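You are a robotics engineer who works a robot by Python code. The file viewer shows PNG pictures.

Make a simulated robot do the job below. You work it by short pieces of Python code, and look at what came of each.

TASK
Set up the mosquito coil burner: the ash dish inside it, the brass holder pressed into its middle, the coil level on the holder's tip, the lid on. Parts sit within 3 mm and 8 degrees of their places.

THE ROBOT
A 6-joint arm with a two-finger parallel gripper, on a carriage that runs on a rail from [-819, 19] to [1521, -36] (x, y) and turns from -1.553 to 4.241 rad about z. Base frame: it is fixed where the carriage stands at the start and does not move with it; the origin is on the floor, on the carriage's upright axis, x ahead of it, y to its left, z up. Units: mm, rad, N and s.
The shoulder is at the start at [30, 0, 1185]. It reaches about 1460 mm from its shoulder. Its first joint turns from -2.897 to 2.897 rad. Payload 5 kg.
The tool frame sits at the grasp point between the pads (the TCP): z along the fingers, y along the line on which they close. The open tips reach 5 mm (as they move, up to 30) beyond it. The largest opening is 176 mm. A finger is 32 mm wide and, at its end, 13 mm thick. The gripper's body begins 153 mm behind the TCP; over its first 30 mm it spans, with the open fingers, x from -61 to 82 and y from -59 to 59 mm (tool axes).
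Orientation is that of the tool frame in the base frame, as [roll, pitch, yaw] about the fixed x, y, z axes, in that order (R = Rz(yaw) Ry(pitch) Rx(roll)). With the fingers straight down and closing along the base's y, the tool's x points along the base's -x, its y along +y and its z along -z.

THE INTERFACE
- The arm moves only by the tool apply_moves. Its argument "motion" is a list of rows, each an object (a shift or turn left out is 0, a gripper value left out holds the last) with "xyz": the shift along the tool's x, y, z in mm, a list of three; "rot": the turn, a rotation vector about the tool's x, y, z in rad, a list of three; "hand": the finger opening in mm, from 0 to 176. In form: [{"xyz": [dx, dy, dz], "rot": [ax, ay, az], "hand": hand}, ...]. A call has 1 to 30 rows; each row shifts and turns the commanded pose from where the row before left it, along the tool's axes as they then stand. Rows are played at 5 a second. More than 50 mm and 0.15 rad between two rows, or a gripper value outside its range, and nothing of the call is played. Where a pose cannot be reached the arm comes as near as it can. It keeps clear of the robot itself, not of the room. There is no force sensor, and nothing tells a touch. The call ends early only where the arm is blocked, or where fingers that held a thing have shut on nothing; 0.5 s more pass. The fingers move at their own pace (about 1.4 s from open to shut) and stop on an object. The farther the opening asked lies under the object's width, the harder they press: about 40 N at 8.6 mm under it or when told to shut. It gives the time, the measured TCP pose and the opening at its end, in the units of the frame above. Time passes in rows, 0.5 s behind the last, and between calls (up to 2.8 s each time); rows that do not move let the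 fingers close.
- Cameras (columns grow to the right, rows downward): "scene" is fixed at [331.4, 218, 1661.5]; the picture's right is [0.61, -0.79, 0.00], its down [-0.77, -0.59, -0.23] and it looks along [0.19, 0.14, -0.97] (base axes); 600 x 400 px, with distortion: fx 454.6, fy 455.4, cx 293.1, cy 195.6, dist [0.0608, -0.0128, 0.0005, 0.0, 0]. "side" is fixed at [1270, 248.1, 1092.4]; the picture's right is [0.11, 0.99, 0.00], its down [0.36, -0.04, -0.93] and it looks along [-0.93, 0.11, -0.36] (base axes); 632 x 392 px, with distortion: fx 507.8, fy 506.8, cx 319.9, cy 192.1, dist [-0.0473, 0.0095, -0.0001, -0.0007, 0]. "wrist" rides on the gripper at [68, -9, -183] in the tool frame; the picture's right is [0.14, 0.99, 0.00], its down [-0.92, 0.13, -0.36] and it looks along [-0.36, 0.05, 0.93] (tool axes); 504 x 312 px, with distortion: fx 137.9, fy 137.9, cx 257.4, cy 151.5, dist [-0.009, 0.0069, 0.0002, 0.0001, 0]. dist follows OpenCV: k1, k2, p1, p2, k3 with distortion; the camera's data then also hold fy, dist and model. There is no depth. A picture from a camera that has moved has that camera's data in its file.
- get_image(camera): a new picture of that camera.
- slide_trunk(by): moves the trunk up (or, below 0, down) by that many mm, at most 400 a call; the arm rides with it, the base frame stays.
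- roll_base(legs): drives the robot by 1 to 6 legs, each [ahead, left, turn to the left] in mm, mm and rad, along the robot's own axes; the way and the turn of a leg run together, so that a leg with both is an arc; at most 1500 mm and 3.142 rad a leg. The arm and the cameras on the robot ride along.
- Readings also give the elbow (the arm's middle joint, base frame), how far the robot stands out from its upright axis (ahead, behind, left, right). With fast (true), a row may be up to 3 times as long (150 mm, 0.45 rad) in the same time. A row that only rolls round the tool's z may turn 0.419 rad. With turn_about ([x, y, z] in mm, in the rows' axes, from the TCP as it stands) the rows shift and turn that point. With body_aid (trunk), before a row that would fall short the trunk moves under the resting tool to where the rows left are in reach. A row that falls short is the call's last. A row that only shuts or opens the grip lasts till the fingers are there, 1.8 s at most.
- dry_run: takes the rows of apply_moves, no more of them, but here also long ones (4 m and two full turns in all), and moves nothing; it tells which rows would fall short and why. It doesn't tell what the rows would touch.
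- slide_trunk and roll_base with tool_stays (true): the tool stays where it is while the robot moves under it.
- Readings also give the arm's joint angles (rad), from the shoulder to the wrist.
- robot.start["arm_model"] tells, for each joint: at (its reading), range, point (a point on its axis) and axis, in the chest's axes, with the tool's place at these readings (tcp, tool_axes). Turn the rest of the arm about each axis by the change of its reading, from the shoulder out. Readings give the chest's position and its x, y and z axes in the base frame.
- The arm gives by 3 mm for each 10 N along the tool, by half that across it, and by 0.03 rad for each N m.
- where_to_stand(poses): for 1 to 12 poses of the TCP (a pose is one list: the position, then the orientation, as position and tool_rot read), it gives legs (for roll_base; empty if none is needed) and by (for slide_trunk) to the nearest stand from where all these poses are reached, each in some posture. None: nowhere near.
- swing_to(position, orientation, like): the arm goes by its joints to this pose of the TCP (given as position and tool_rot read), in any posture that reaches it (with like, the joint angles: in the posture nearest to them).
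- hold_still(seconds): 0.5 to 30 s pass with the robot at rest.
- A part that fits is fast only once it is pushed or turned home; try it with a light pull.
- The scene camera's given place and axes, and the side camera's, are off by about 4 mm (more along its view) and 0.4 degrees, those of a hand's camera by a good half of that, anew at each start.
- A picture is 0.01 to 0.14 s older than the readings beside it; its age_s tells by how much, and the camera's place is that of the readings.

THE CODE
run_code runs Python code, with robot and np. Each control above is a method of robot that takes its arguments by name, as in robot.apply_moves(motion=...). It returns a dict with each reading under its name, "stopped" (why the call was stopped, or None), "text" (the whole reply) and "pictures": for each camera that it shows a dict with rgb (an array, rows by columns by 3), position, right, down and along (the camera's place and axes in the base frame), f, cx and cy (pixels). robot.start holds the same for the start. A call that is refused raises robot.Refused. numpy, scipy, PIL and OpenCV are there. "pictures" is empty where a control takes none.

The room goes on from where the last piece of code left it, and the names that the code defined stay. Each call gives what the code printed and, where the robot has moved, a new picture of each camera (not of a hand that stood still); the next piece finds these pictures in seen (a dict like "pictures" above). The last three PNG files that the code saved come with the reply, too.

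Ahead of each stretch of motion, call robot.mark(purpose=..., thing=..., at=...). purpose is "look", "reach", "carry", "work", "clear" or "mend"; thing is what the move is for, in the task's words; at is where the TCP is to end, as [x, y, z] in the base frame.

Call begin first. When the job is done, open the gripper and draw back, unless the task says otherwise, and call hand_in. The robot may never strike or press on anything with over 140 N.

Request:
begin()

```text
The code runs in /workdir/runs/start0.
time: 0.0
position: [684.0, 47.1, 870.3]
tool_rot: [-3.142, 0.0, -3.141]
width: 176.3
joint angles: [-0.072, 0.735, 0.0, 2.098, 0.0, 0.309, 0.072]
elbow: [497.0, 31.3, 1636.6]
trunk travel left (down, up): [-152.0, 198.0]
robot x, y, heading: [2.1, -1.8, 0.005]
stands out: [1754.0, 1052.0, 407.0, 247.0]
chest position: [-0.5, -0.6, 1185.7]
chest axes: [[1.0, 0.0, 0.0], [0.0, 1.0, 0.0], [0.0, 0.0, 1.0]]
at 0 s; pictures: scene, wrist, side
```

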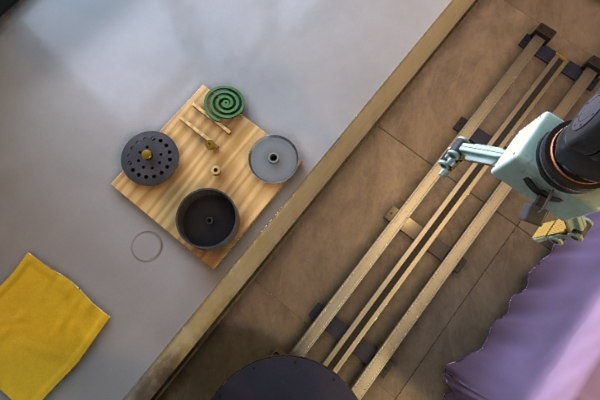

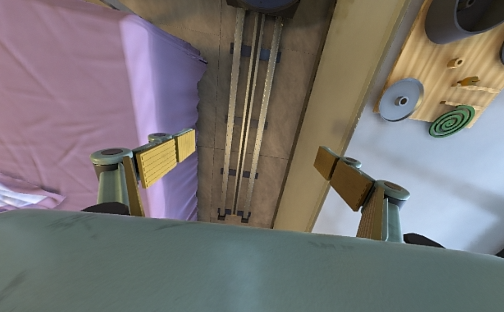

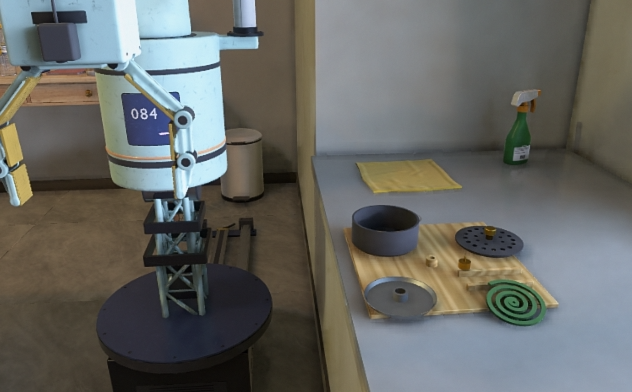

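```python
import cv2, json
from PIL import Image
S=robot.start
for k,v in S.items():
    if k not in('pictures',): print(k,v)
for k,p in S['pictures'].items():
    print(k,{a:b for a,b in p.items() if a!='rgb'})
def crop(p,box,s,name):
    im=Image.fromarray(p['rgb'] if isinstance(p,dict) else p).crop(box)
    im=im.resize((im.width*s,im.height*s),Image.BICUBIC); im.save(name)
P=S['pictures']
crop(P['scene'],(100,70,320,280),5,'a.png')
crop(P['side'],(335,185,575,340),5,'b.png')
crop(P['wrist'],(364,0,504,150),6,'c.png')
```

```text
stopped None
text time: 0.0
position: [684.0, 47.1, 870.3]
tool_rot: [-3.142, 0.0, -3.141]
width: 176.3
joint angles: [-0.072, 0.735, 0.0, 2.098, 0.0, 0.309, 0.072]
elbow: [497.0, 31.3, 1636.6]
trunk travel left (down, up): [-152.0, 198.0]
robot x, y, heading: [2.1, -1.8, 0.005]
stands out: [1754.0, 1052.0, 407.0, 247.0]
chest position: [-0.5, -0.6, 1185.7]
chest axes: [[1.0, 0.0, 0.0], [0.0, 1.0, 0.0], [0.0, 0.0, 1.0]]
time 0.0
position [684.0, 47.1, 870.3]
tool_rot [-3.142, 0.0, -3.141]
width 176.3
joint angles [-0.072, 0.735, 0.0, 2.098, 0.0, 0.309, 0.072]
elbow [497.0, 31.3, 1636.6]
trunk travel left (down, up) [-152.0, 198.0]
robot x, y, heading [2.1, -1.8, 0.005]
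stands out [1754.0, 1052.0, 407.0, 247.0]
chest position [-0.5, -0.6, 1185.7]
chest axes [[1.0, 0.0, 0.0], [0.0, 1.0, 0.0], [0.0, 0.0, 1.0]]
arm_model {'at': [-0.07173, 0.73391, 0.0, 2.09789, 0.0, 0.30962, 0.07173], 'range': [[-2.86234, 2.86234], [-1.46608, 2.05949], [0.0, 0.0], [0.03491, 2.56563], [-2.86234, 2.86234], [-2.00713, 2.00713], [-3.00197, 3.00197]], 'point': [[30.0, 0.0, -178.0], [30.0, 0.0, 0.0], [160.2, 9.4, 144.7], [497.3, 33.6, 452.2], [585.8, 39.9, 322.6], [683.1, 46.9, 17.9], [683.1, 46.9, -52.1]], 'axis': [[0.0, 0.0, -1.0], [-0.0717, 0.9974, 0.0], [0.0, 0.0, 0.0], [-0.0717, 0.9974, 0.0], [0.304, 0.0218, -0.9524], [-0.0717, 0.9974, 0.0], [0.0001, 0.0, -1.0]], 'slides': [False, False, False, False, False, False, False], 'tcp': [683.1, 46.9, -315.1], 'tool_axes': [[-1.0, 0.0, -0.0001], [0.0, 1.0, 0.0], [0.0001, 0.0, -1.0]]}
scene {'position': array([ 331.4,  218. , 1661.5]), 'right': array([ 0.6093, -0.793 ,  0.    ]), 'down': array([-0.7709, -0.5923, -0.2345]), 'along': array([ 0.1859,  0.1428, -0.9721]), 'f': 454.6, 'cx': 293.1, 'cy': 195.6, 'fy': 455.4, 'dist': array([ 0.0608, -0.0128,  0.0005,  0.    ,  0.    ]), 'model': 'radial', 'age_s': 0.099}
wrist {'position': array([ 616.8,   37.8, 1054.4]), 'right': array([-1.383e-01,  9.904e-01,  6.000e-04]), 'down': array([0.9233, 0.1288, 0.3619]), 'along': array([ 0.3583,  0.0506, -0.9322]), 'f': 137.9, 'cx': 257.4, 'cy': 151.5, 'fy': 137.9, 'dist': array([-0.009 ,  0.0069,  0.0002,  0.0001,  0.    ]), 'model': 'radial', 'age_s': 0.085}
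side {'position': array([1270. ,  248.1, 1092.4]), 'right': array([0.1132, 0.9936, 0.    ]), 'down': array([ 0.3616, -0.0412, -0.9314]), 'along': array([-0.9254,  0.1054, -0.3639]), 'f': 507.8, 'cx': 319.9, 'cy': 192.1, 'fy': 506.8, 'dist': array([-0.0473,  0.0095, -0.0001, -0.0007,  0.    ]), 'model': 'radial', 'age_s': 0.098}
at 0 s; pictures: a.png, b.png, c.png
```

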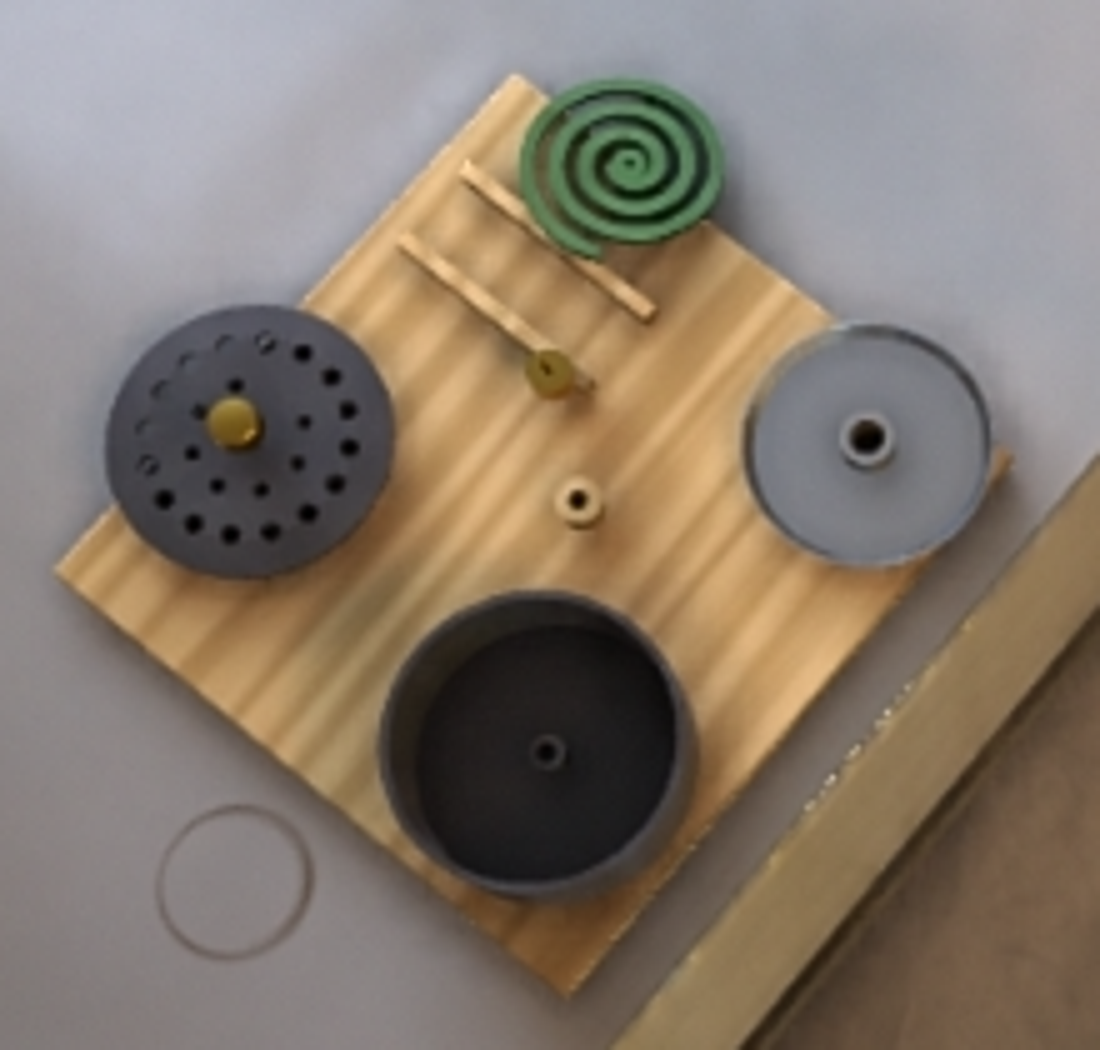

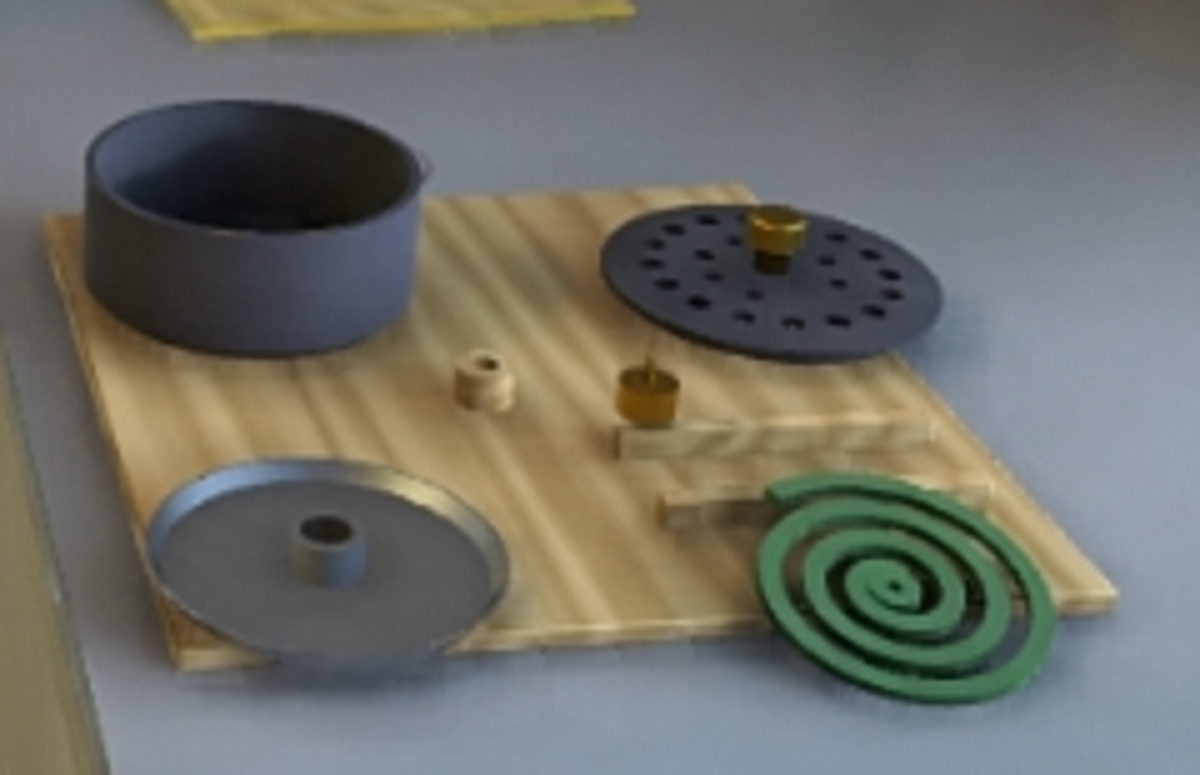

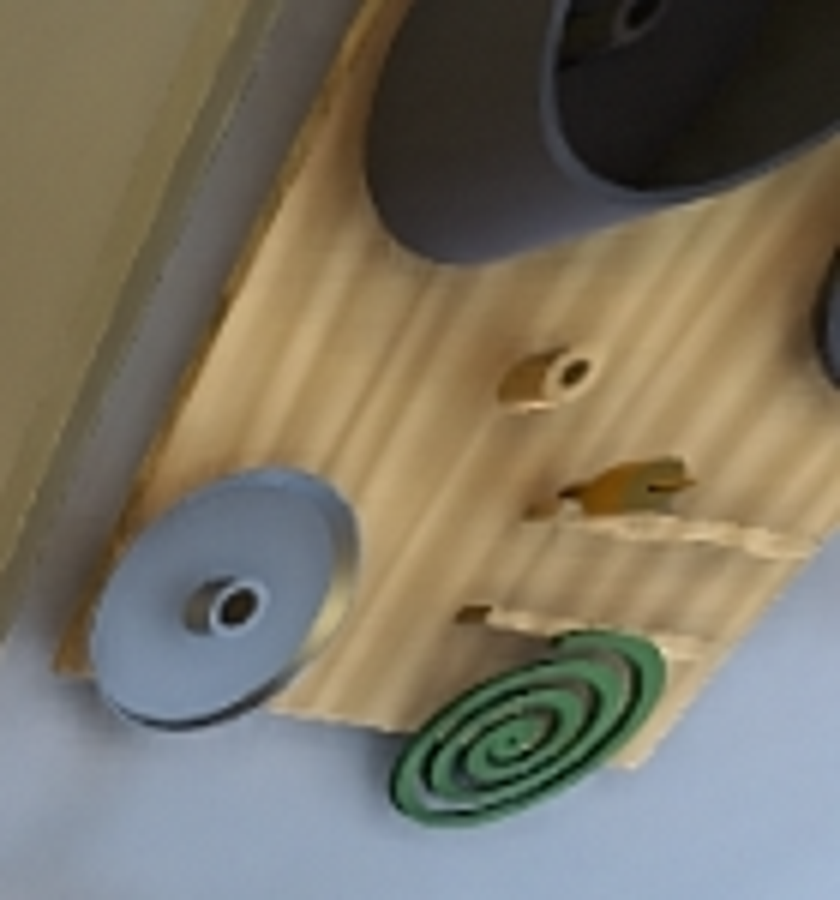

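```python
from scipy.spatial.transform import Rotation as Rot
from scipy.optimize import least_squares
def KD(p):
    return np.array([[p['f'],0,p['cx']],[0,p.get('fy',p['f']),p['cy']],[0,0,1.]]),np.array(p['dist'],float)
def Rc(p):
    R=np.array([p['right'],p['down'],p['along']],float)
    u,s,vt=np.linalg.svd(R); return u@vt
def ray(p,uv):
    K,D=KD(p); n=cv2.undistortPoints(np.array([[uv]],float),K,D)[0,0]
    d=Rc(p).T@np.array([n[0],n[1],1]); return np.array(p['position'],float),d/np.linalg.norm(d)
def proj(p,X):
    X=np.atleast_2d(np.array(X,float)); K,D=KD(p)
    c=(X-np.array(p['position']))@Rc(p).T
    return cv2.projectPoints(c,np.zeros(3),np.zeros(3),K,D)[0][:,0]
def tri(obs):
    A=np.zeros((3,3));b=np.zeros(3)
    rs=[ray(p,uv) for p,uv in obs]
    for o,d in rs:
        M=np.eye(3)-np.outer(d,d);A+=M;b+=M@o
    X=np.linalg.solve(A,b)
    return X,[round(float(np.linalg.norm(np.cross(X-o,d))),1) for o,d in rs]
def onz(p,uv,z):
    o,d=ray(p,uv); return o+d*(z-o[2])/d[2]
def un(uv,box,s): return ((uv[0]+.5)/s-.5+box[0],(uv[1]+.5)/s-.5+box[1])
A=lambda u,v:(P['scene'],un((u,v),(100,70),5))
B=lambda u,v:(P['side'],un((u,v),(335,185),5))
C=lambda u,v:(P['wrist'],un((u,v),(364,0),6))
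np.set_printoptions(precision=2,suppress=True)
pts={'dishboss':[A(867,437),B(325,529),C(238,605)],
'woodsock':[A(578,499),B(485,362),C(573,372)],
'coilc':[A(630,162),B(895,585),C(513,741)],
'holdertop':[A(547,371),B(649,378),C(655,487)],
'lidknob':[A(232,422),B(777,216)],
'socket':[A(547,751),C(637,12)],
'boardc1':[A(515,73),B(1117,594),C(636,768)],
'boardc2':[A(1014,458),B(178,655),C(60,670)],
'boardc3':[A(567,995),B(43,217)],
'boardc4':[A(55,570),B(742,184)],
'rail1a':[A(652,312),B(664,500),C(490,615)],
'rail1b':[A(465,168),B(990,484)],
'rail2b':[A(402,240),B(935,420)],
}
for k,o in pts.items(): print(k,*tri(o), tri(o[:2]))
im=[robot.get_image(camera='scene') for i in range(2)]
print(im[0].keys())
```

```text
dishboss [568.55 460.39 633.4 ] [6.0, 2.0, 6.6] (array([572.12, 461.37, 638.27]), [1.7, 1.7])
woodsock [462.39 549.71 632.54] [5.4, 2.3, 6.3] (array([465.72, 550.38, 637.26]), [1.4, 1.4])
coilc [610.9  642.04 623.96] [6.2, 2.4, 6.6] (array([613.95, 641.75, 629.59]), [2.1, 2.1])
holdertop [501.23 598.07 643.89] [4.5, 2.2, 5.2] (array([503.54, 598.32, 648.16]), [1.5, 1.5])
lidknob [394.54 693.94 656.02] [1.4, 1.4] (array([394.54, 693.94, 656.02]), [1.4, 1.4])
socket [361.4  483.2  635.26] [5.2, 5.2] (array([361.4 , 483.2 , 635.26]), [5.2, 5.2])
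boardc1 [615.28 720.08 616.96] [5.9, 2.3, 5.8] (array([617.61, 719.47, 622.14]), [2.6, 2.6])
boardc2 [607.91 402.8  616.07] [5.1, 1.9, 5.9] (array([611.16, 403.95, 620.44]), [0.9, 0.9])
boardc3 [285.8  411.27 619.44] [0.2, 0.2] (array([285.8 , 411.27, 619.44]), [0.2, 0.2])
boardc4 [292.19 726.83 621.67] [1.0, 1.0] (array([292.19, 726.83, 621.67]), [1.0, 1.0])
rail1a [556.73 583.39 628.69] [5.1, 1.5, 5.3] (array([559.82, 583.47, 632.8 ]), [1.5, 1.5])
rail1b [561.77 702.1  631.65] [2.2, 2.2] (array([561.77, 702.1 , 631.65]), [2.2, 2.2])
rail2b [515.38 704.02 629.98] [0.9, 0.9] (array([515.38, 704.02, 629.98]), [0.9, 0.9])
dict_keys(['stopped', 'text', 'taken', 'pictures'])
at 0 s; pictures: none, as the robot has not moved
```

```python
def grab(cam,n=6):
    ps=[robot.get_image(camera=cam)['pictures'][cam] for i in range(n)]
    p=dict(ps[-1]); st=np.array([q['rgb'] for q in ps],float)
    p['rgbf']=st.mean(0); p['rgb']=np.clip(p['rgbf']+.5,0,255).astype(np.uint8); p['sd']=st.std(0).mean()
    return p
P0={c:grab(c,8) for c in ('scene','side','wrist')}
print({c:P0[c]['sd'] for c in P0})
def crop(p,box,s,name=None,gam=1.0):
    a=p['rgb'] if isinstance(p,dict) else p
    if gam!=1: a=(255*(a/255.)**gam).astype(np.uint8)
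    im=Image.fromarray(a).crop(box)
    im=im.resize((im.width*s,im.height*s),Image.LANCZOS)
    if name: im.save(name)
    return im
crop(P0['scene'],(170,75,260,185),10,'a.png')
crop(P0['side'],(415,215,555,335),8,'b.png')
crop(P0['wrist'],(420,45,504,145),10,'c.png')
```

```text
{'scene': np.float64(0.7053608274082994), 'side': np.float64(0.6903910201152339), 'wrist': np.float64(7.791416513730506)}
at 0 s; pictures: a.png, b.png, c.png
```

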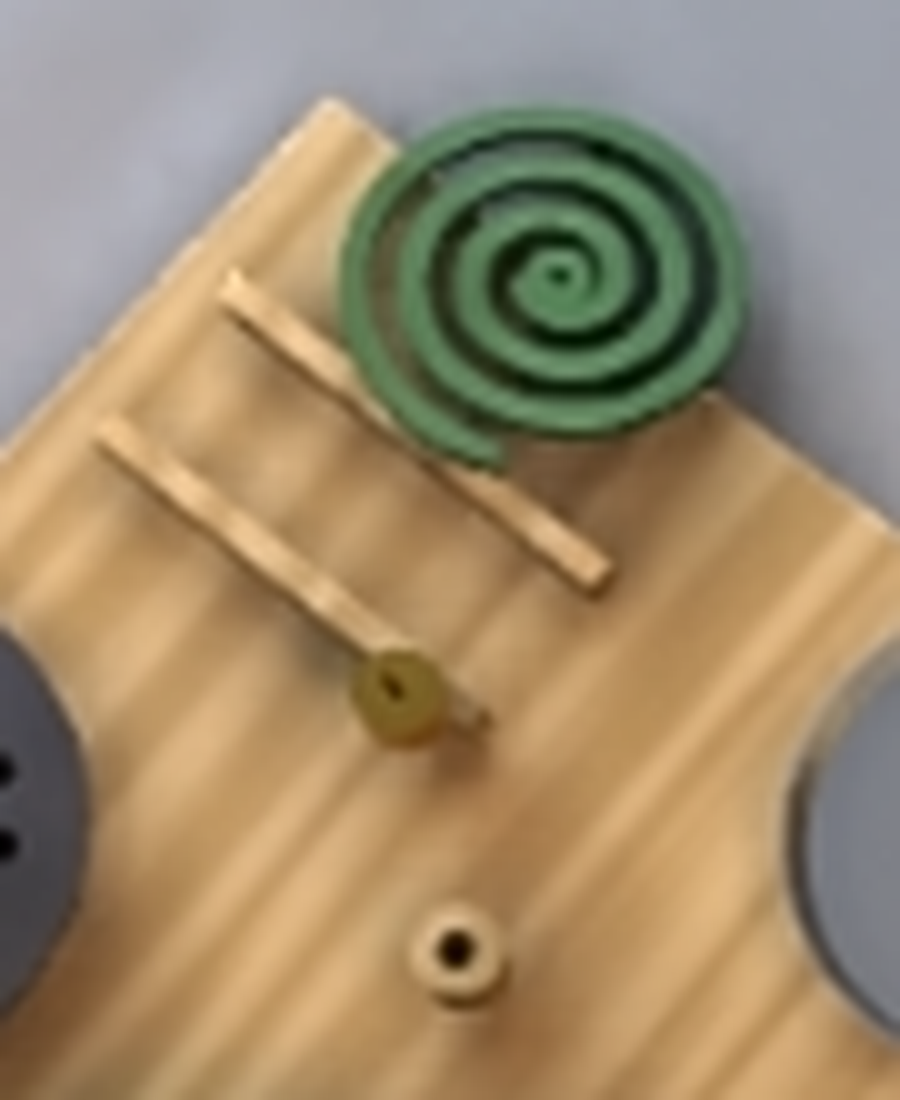

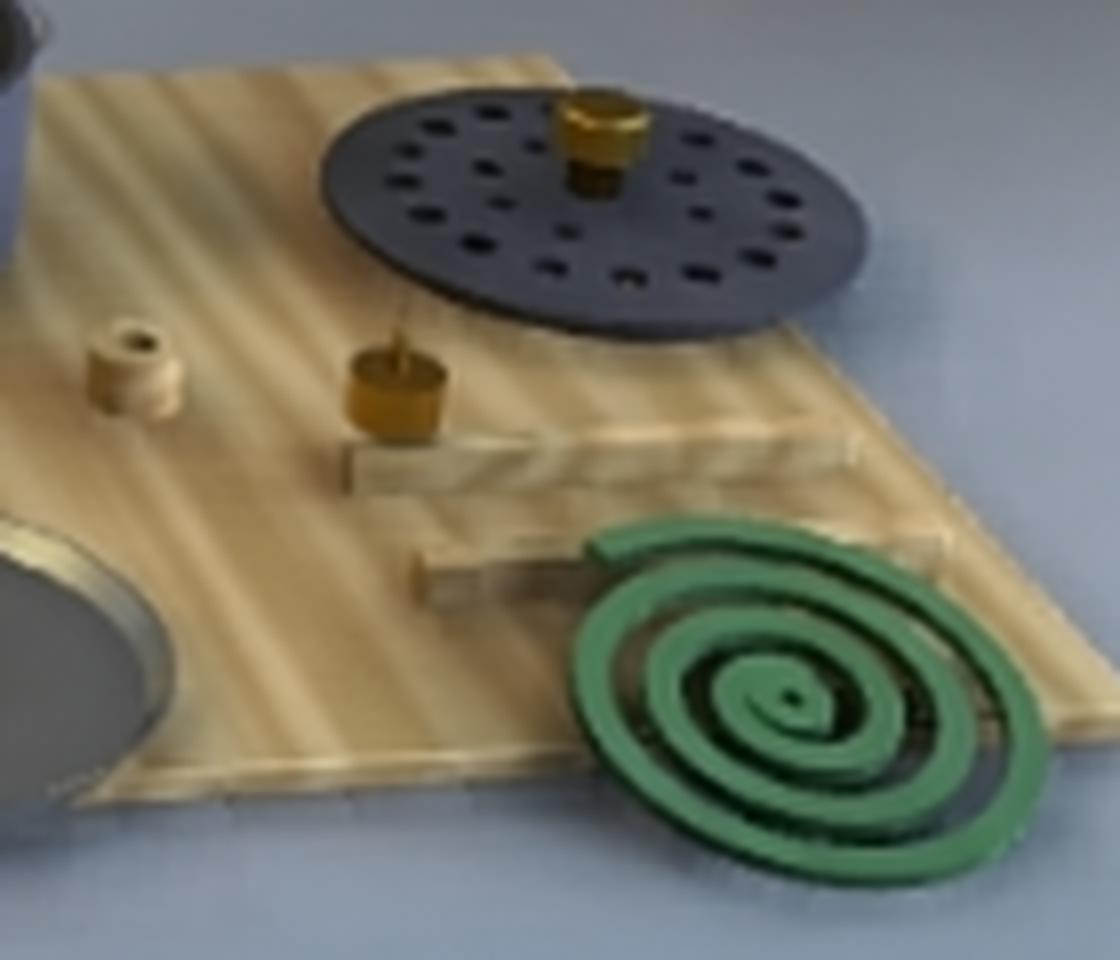

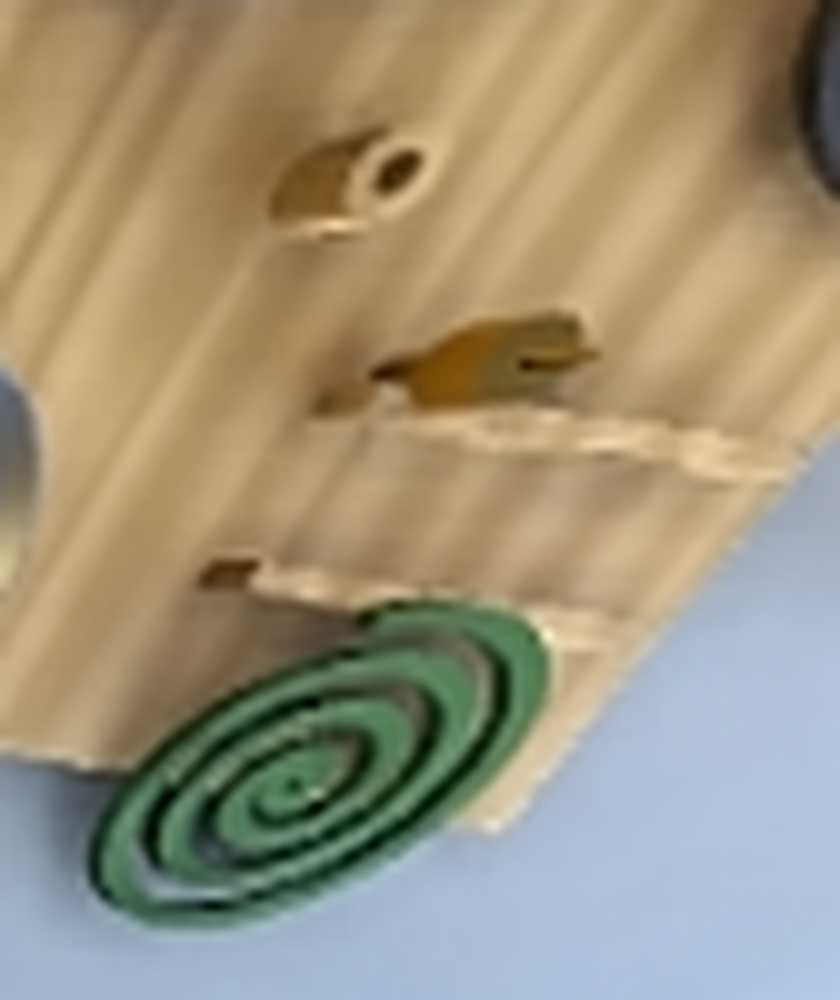

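```python
crop(P0['scene'],(420,90,600,260),6,'a.png')
crop(P0['side'],(0,0,240,220),5,'b.png')
crop(P0['wrist'],(0,0,504,312),3,'c.png')
```

```text
at 0 s; pictures: a.png, b.png, c.png
```

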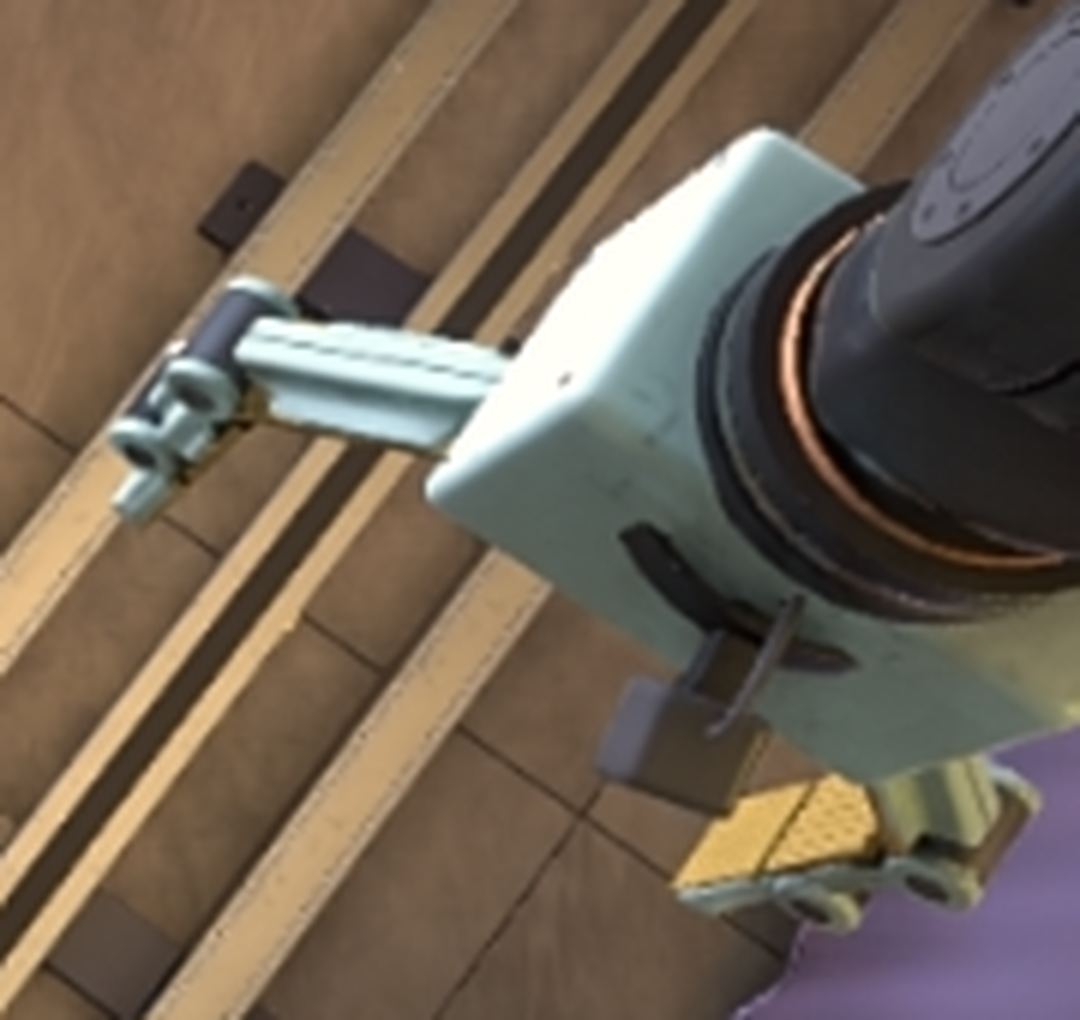

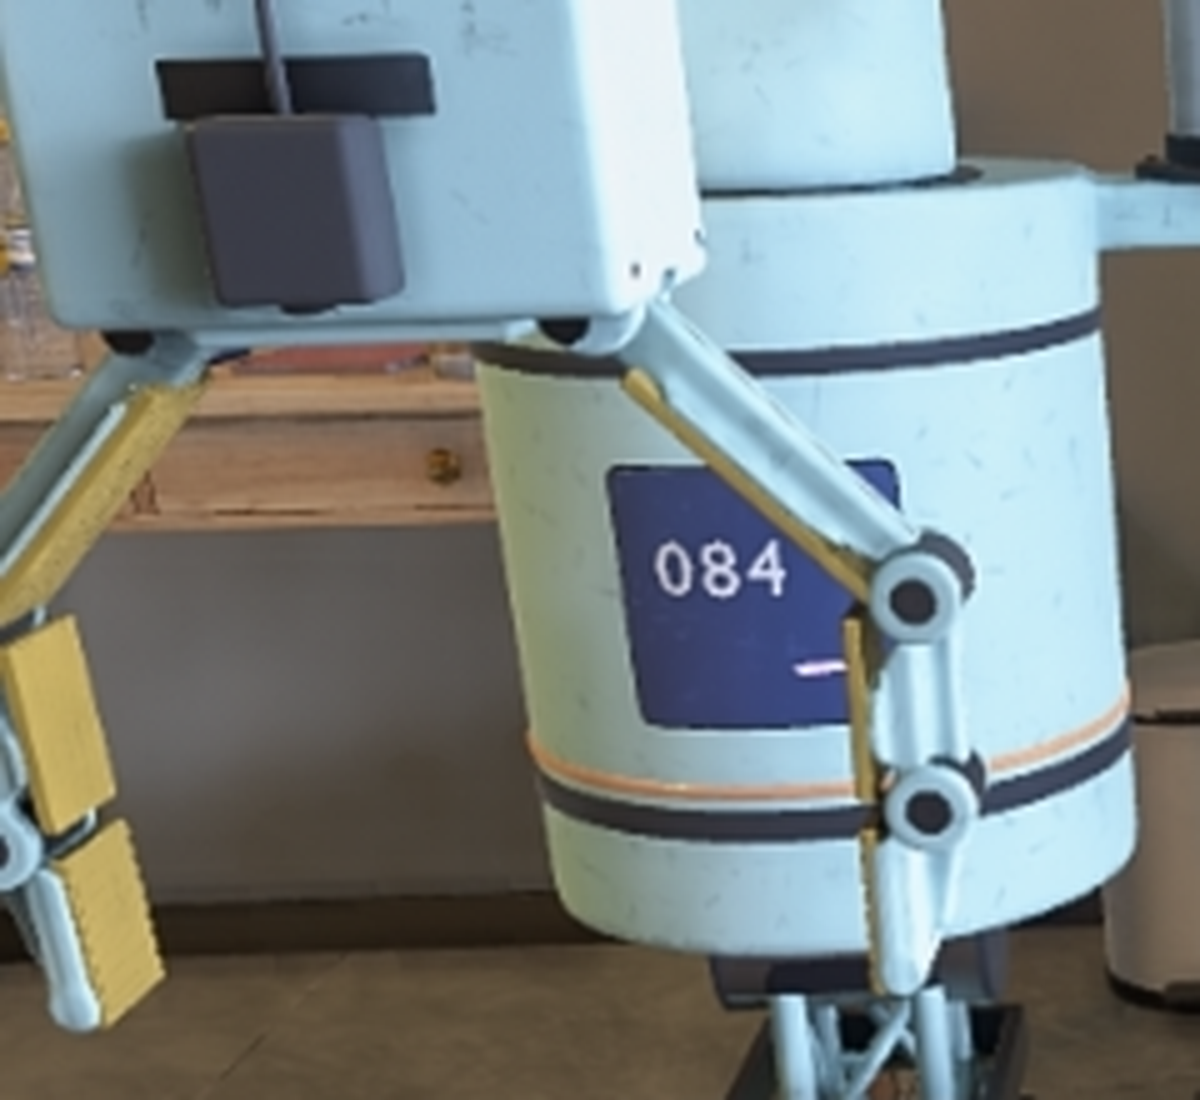

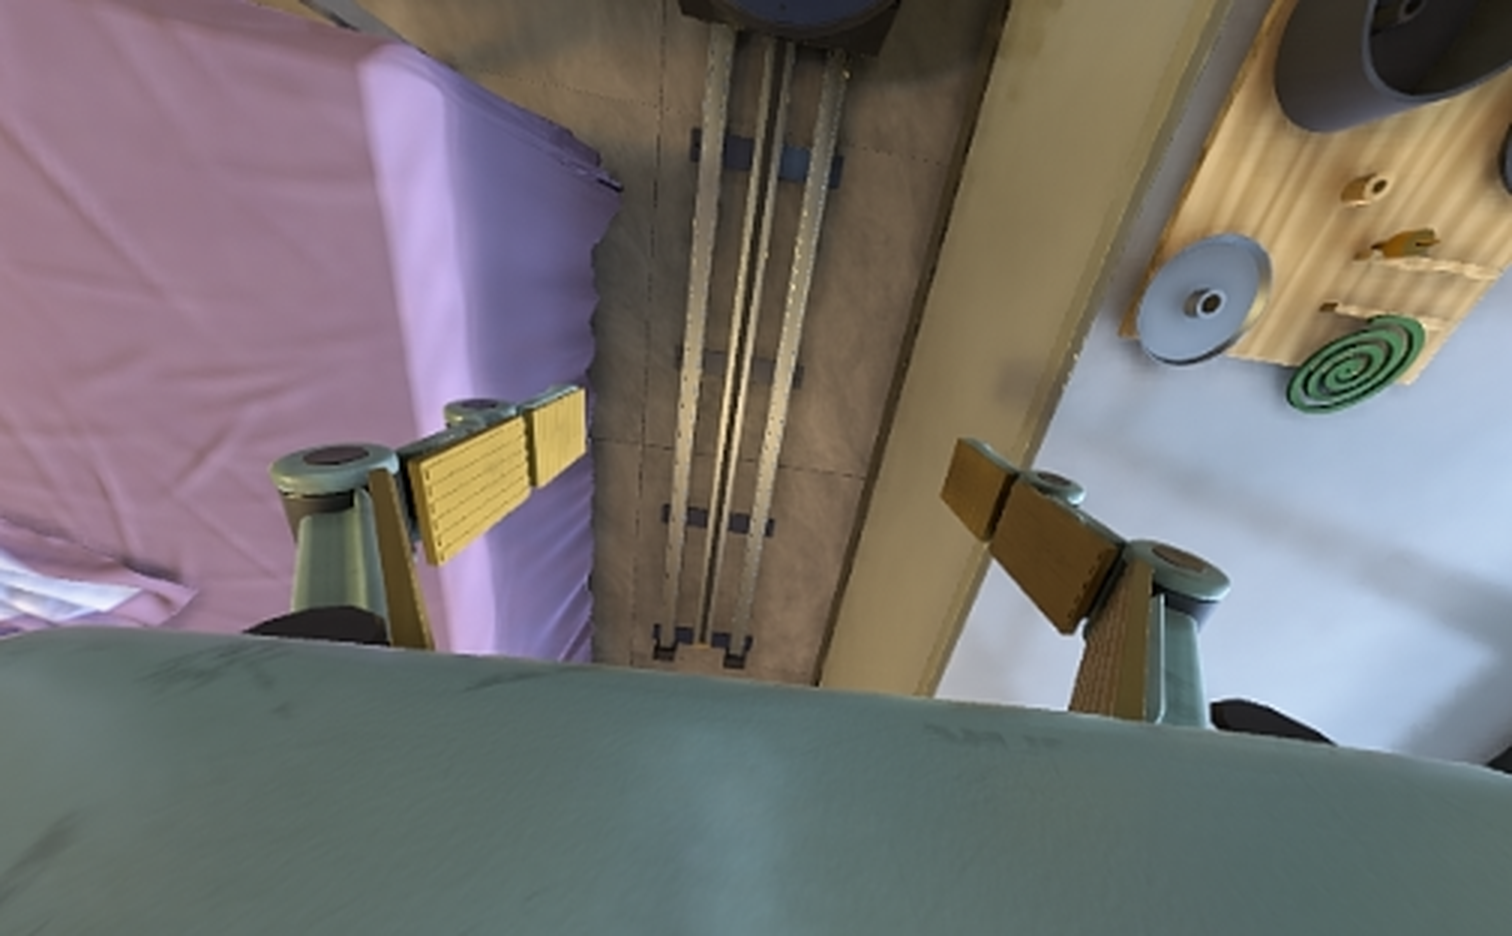

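```python
def hcat(ims,name):
    W=sum(i.width for i in ims);H=max(i.height for i in ims);o=Image.new('RGB',(W,H));x=0
    for i in ims:o.paste(i,(x,0));x+=i.width
    o.save(name)
hcat([crop(P0['scene'],(170,182,246,256),10,gam=0.6),crop(P0['side'],(346,196,426,266),10,gam=0.6)],'a.png')
hcat([crop(P0['scene'],(240,128,310,192),10),crop(P0['side'],(358,268,444,328),10)],'b.png')
hcat([crop(P0['scene'],(115,124,185,192),10,gam=0.7),crop(P0['side'],(450,215,530,270),10,gam=0.7)],'c.png')
```

```text
at 0 s; pictures: a.png, b.png, c.png
```

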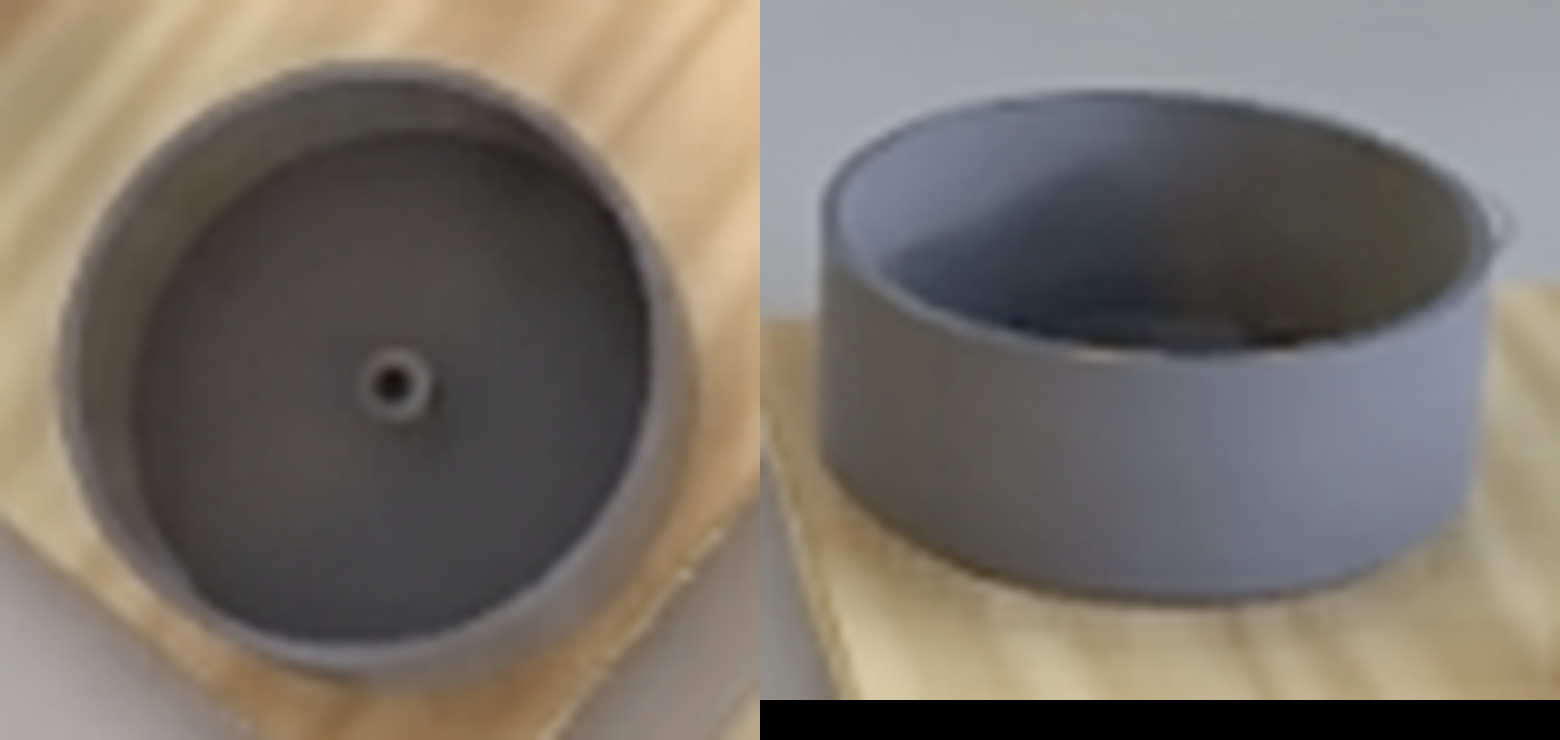

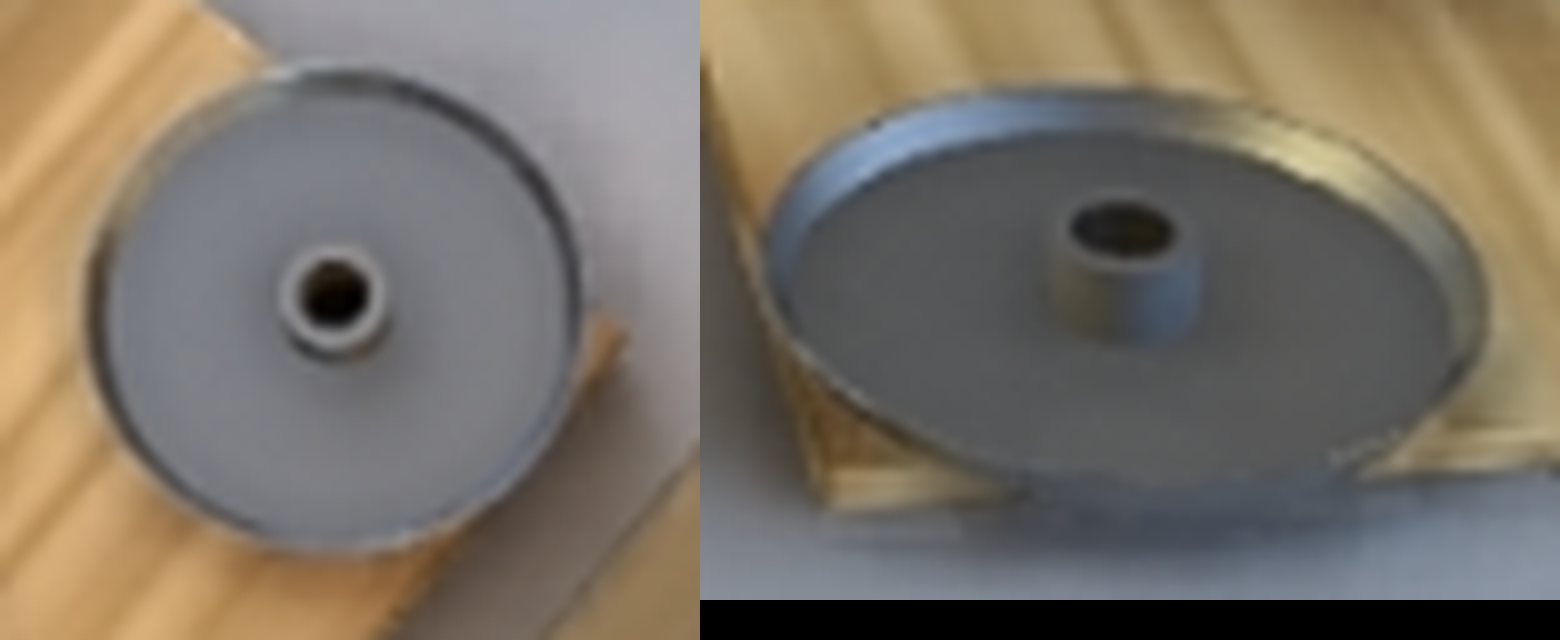

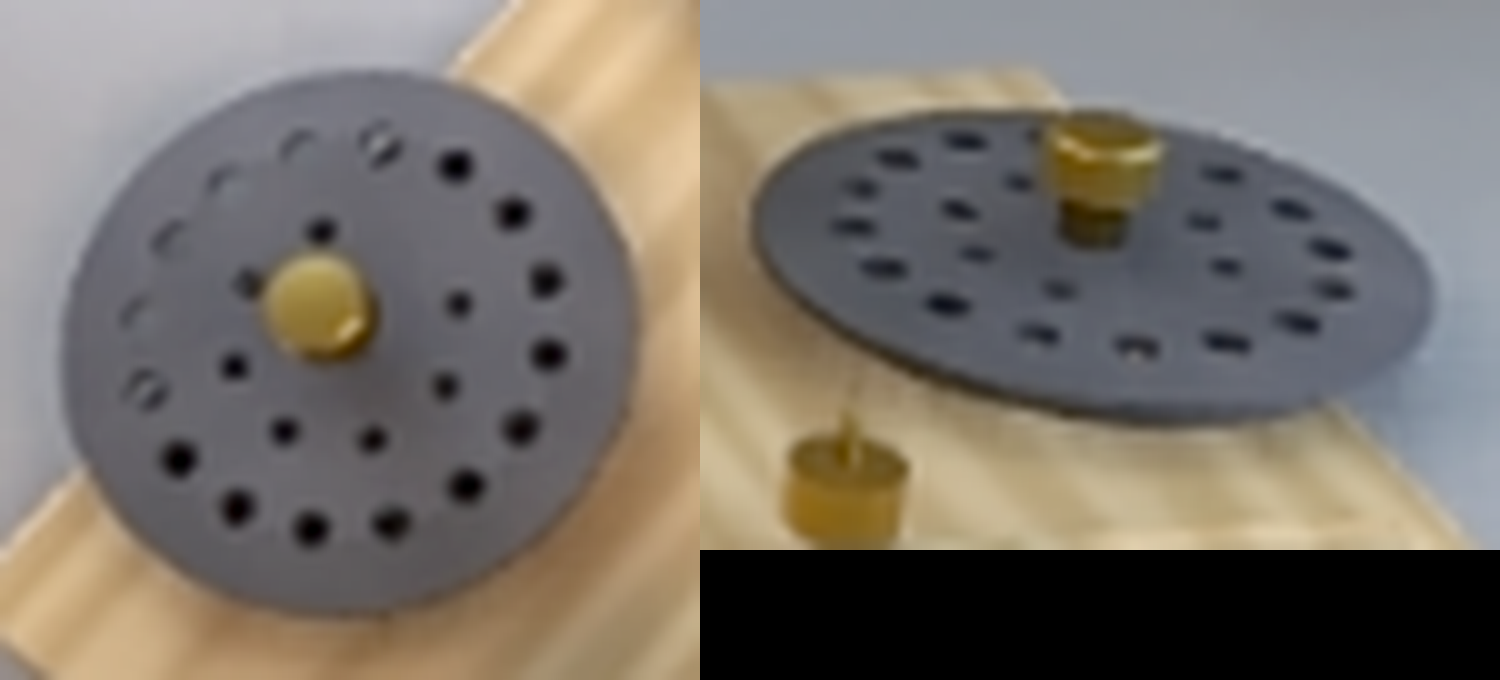

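```python
from scipy.ndimage import map_coordinates, gaussian_filter1d
from PIL import ImageDraw
def fproj(p,X,pos=None,R=None):
    if pos is None: pos=np.array(p['position']);R=Rc(p)
    c=(np.atleast_2d(X)-pos)@R.T; x=c[:,0]/c[:,2];y=c[:,1]/c[:,2]
    k1,k2,p1,p2,k3=p['dist'];r2=x*x+y*y;g=1+k1*r2+k2*r2*r2+k3*r2**3
    return np.c_[p['f']*(x*g+2*p1*x*y+p2*(r2+2*x*x))+p['cx'],p['fy']*(y*g+p1*(r2+2*y*y)+2*p2*x*y)+p['cy']]
def tiltR(a,b): # axis leaning by a toward +x, b toward +y
    return Rot.from_rotvec([-b,a,0]).as_matrix()
def circ(c,r,t,h=0,tilt=(0,0)):
    t=np.radians(np.atleast_1d(t)); L=np.c_[r*np.cos(t),r*np.sin(t),h+0*t]
    if tilt[0] or tilt[1]: L=L@tiltR(*tilt).T
    return L+np.array(c,float)
def edge(p,uv,n,w=2.0,thr=3):
    img=p['rgbf'] if 'rgbf' in p else p['rgb'].astype(float)
    s=np.arange(-w-1,w+1.001,0.1)
    Q=uv[:,None,:]+s[None,:,None]*n[:,None,:]
    if 'spl' not in p:
        from scipy.ndimage import spline_filter
        p['spl']=[spline_filter(img[...,c]) for c in range(3)]
    pr=np.stack([map_coordinates(p['spl'][c],[Q[...,1],Q[...,0]],order=3,prefilter=False,mode='mirror') for c in range(3)],-1)
    g=np.linalg.norm(gaussian_filter1d(pr,3,axis=1,order=1),axis=2)*10
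    g=g[:,10:-10];s=s[10:-10]
    gw=g*np.exp(-0.5*(s/(w*1.0))**2)
    loc=np.zeros_like(g,bool);loc[:,1:-1]=(g[:,1:-1]>=g[:,:-2])&(g[:,1:-1]>=g[:,2:])
    i=(gw*loc).argmax(1);gm=(g*loc)[np.arange(len(i)),i]
    H,W=img.shape[:2]
    ok=(gm>thr)&(uv[:,0]>2)&(uv[:,0]<W-3)&(uv[:,1]>2)&(uv[:,1]<H-3)
    return uv+s[i][:,None]*n,ok,gm
def overlay(p,box,s,curves,gam=1.0,cols=None,pts=None):
    im=crop(p,box,s,gam=gam);d=ImageDraw.Draw(im)
    for j,X in enumerate(curves):
        uv=fproj(p,X) if np.shape(X)[-1]==3 else np.atleast_2d(X)
        q=(uv-np.array(box[:2])+.5)*s-.5
        c=(cols or ['red','cyan','yellow','lime','magenta','white','orange'])[j%len(cols or range(7))]
        for u,v in q: d.ellipse([u-1,v-1,u+1,v+1],fill=c)
    return im
def fit(par,free,feats,camf,pts=(),priors=None,ws=(3,2,1.2,1.0),verbose=True,extra=None):
    # feats: (view, fn(par,t), t); pts: (view, fn(par), uv, sigma)
    par=dict(par);priors=priors or {}
    for w in ws:
        M=[];cams=camf(par)
        for v,fn,t in feats:
            t=np.array(t,float);p=cams[v];uv=fproj(p,fn(par,t));d=fproj(p,fn(par,t+0.01))-uv
            n=np.c_[-d[:,1],d[:,0]];n/=np.linalg.norm(n,axis=1)[:,None]
            m,ok,g=edge(V[v],uv,n,w); M.append((v,fn,t[ok],m[ok],n[ok]))
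        def res(x,split=False):
            q=dict(par);q.update(zip(free,x));cams=camf(q);r=[]
            for v,fn,t,m,n in M:
                r.append(((fproj(cams[v],fn(q,t),cams[v]['position'],cams[v]['R'])-m)*n).sum(1)/0.3 if len(t) else np.zeros(0))
            for v,fn,uv,sg in pts: r.append((fproj(cams[v],fn(q),cams[v]['position'],cams[v]['R'])-uv).ravel()/sg)
            pr=np.array([(q[k]-m)/s for k,(m,s) in priors.items() if k in free])
            if extra: pr=np.r_[pr,extra(q)]
            if split: return r
            r=np.concatenate(r); r=np.sign(r)*np.sqrt(2*(np.sqrt(1+r*r)-1))
            return np.r_[r,pr]
        o=least_squares(res,[par[k] for k in free],x_scale='jac',max_nfev=25,diff_step=None)
        par.update(zip(free,map(float,o.x)))
    sd=np.sqrt(np.diag(np.linalg.pinv(o.jac.T@o.jac)))
    if verbose:
        print(', '.join(f'{k}={par[k]:.{4 if s<0.05 else 2}f}±{s:.{4 if s<0.05 else 2}f}' for k,s in zip(free,sd)))
        print('rms',[ (round(float(np.sqrt((r**2).mean())),1) if len(r) else None) for r in res(o.x,True)])
    fit.M=M;fit.sd=dict(zip(free,sd))
    return par
V={'sc0':P0['scene'],'si0':P0['side'],'w0':P0['wrist']}
for v in V.values(): v['R']=Rc(v)
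nom=lambda q:V
par=dict(bx=364,by=484,bz=674,bRo=66,bRi=62,z0=620,bzf=624,bzs=640,sro=7.5,sri=3.5,
 dx=572,dy=461,dzr=629,dR=58,dzf=622,dRf=53,dzb=638,dro=12,dri=8,
 lx=394,ly=691,lz=628,la=0,lb=0.1,lR=67)
ar=np.arange
F=dict(
bo=lambda q,t:circ((q['bx'],q['by'],q['bz']),q['bRo'],t),
bi=lambda q,t:circ((q['bx'],q['by'],q['bz']),q['bRi'],t),
bb=lambda q,t:circ((q['bx'],q['by'],q['z0']),q['bRo'],t),
bf=lambda q,t:circ((q['bx'],q['by'],q['bzf']),q['bRi'],t),
so=lambda q,t:circ((q['bx'],q['by'],q['bzs']),q['sro'],t),
si=lambda q,t:circ((q['bx'],q['by'],q['bzs']),q['sri'],t),
dr=lambda q,t:circ((q['dx'],q['dy'],q['dzr']),q['dR'],t),
df=lambda q,t:circ((q['dx'],q['dy'],q['dzf']),q['dRf'],t),
do=lambda q,t:circ((q['dx'],q['dy'],q['dzb']),q['dro'],t),
db=lambda q,t:circ((q['dx'],q['dy'],q['dzf']),q['dro'],t),
di=lambda q,t:circ((q['dx'],q['dy'],q['dzb']),q['dri'],t),
lr=lambda q,t:circ((q['lx'],q['ly'],q['lz']),q['lR'],t,0,(q['la'],q['lb'])),
)
fe0=[('sc0',F['bo'],ar(-10,180,8)),('sc0',F['bi'],ar(0,360,8)),('sc0',F['bf'],ar(0,170,10)),('sc0',F['bb'],ar(215,315,10)),('sc0',F['so'],ar(0,360,30)),('sc0',F['si'],ar(0,360,40)),
('si0',F['bo'],ar(90,250,8)),('si0',F['bi'],ar(-60,60,8)),('si0',F['bb'],ar(-90,60,8)),
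('sc0',F['dr'],ar(0,360,10)),('sc0',F['df'],ar(-60,180,10)),('sc0',F['di'],ar(0,360,30)),('sc0',F['do'],ar(150,300,30)),
('si0',F['dr'],ar(40,230,10)),('si0',F['df'],ar(80,250,10)),('si0',F['di'],ar(0,360,30)),('si0',F['db'],ar(0,60,20)),
('sc0',F['lr'],ar(0,360,10)),('si0',F['lr'],np.r_[ar(70,140,8),ar(170,250,8)])]
par=fit(par,list(par),fe0,nom,ws=(2,1.5,1,1))
T=ar(0,360,6)
cs=[F[k](par,T) for k in F]
overlay(V['sc0'],(110,120,310,260),7,cs,gam=.7).save('a.png')
overlay(V['si0'],(345,195,545,330),7,cs,gam=.7).save('b.png')
```

```text
bx=364.53±0.10, by=484.59±0.12, bz=675.69±0.17, bRo=67.60±0.13, bRi=63.26±0.11, z0=624.52±0.25, bzf=626.93±0.94, bzs=636.49±1.21, sro=6.29±0.27, sri=3.96±0.33, dx=571.83±0.13, dy=461.76±0.13, dzr=629.37±0.23, dR=59.35±0.14, dzf=622.12±0.28, dRf=56.36±0.22, dzb=637.46±0.26, dro=11.48±0.33, dri=7.87±0.21, lx=394.70±0.20, ly=693.74±0.32, lz=627.45±0.52, la=0.0241±0.0090, lb=0.0456±0.0052, lR=67.52±0.19
rms [0.5, 0.6, 0.5, 0.5, 1.6, 1.9, 1.7, 1.1, 1.0, 1.4, 1.6, 1.7, 0.9, 1.3, 1.3, 1.7, 0.8, 1.0, 0.9]
at 0 s; pictures: a.png, b.png
```

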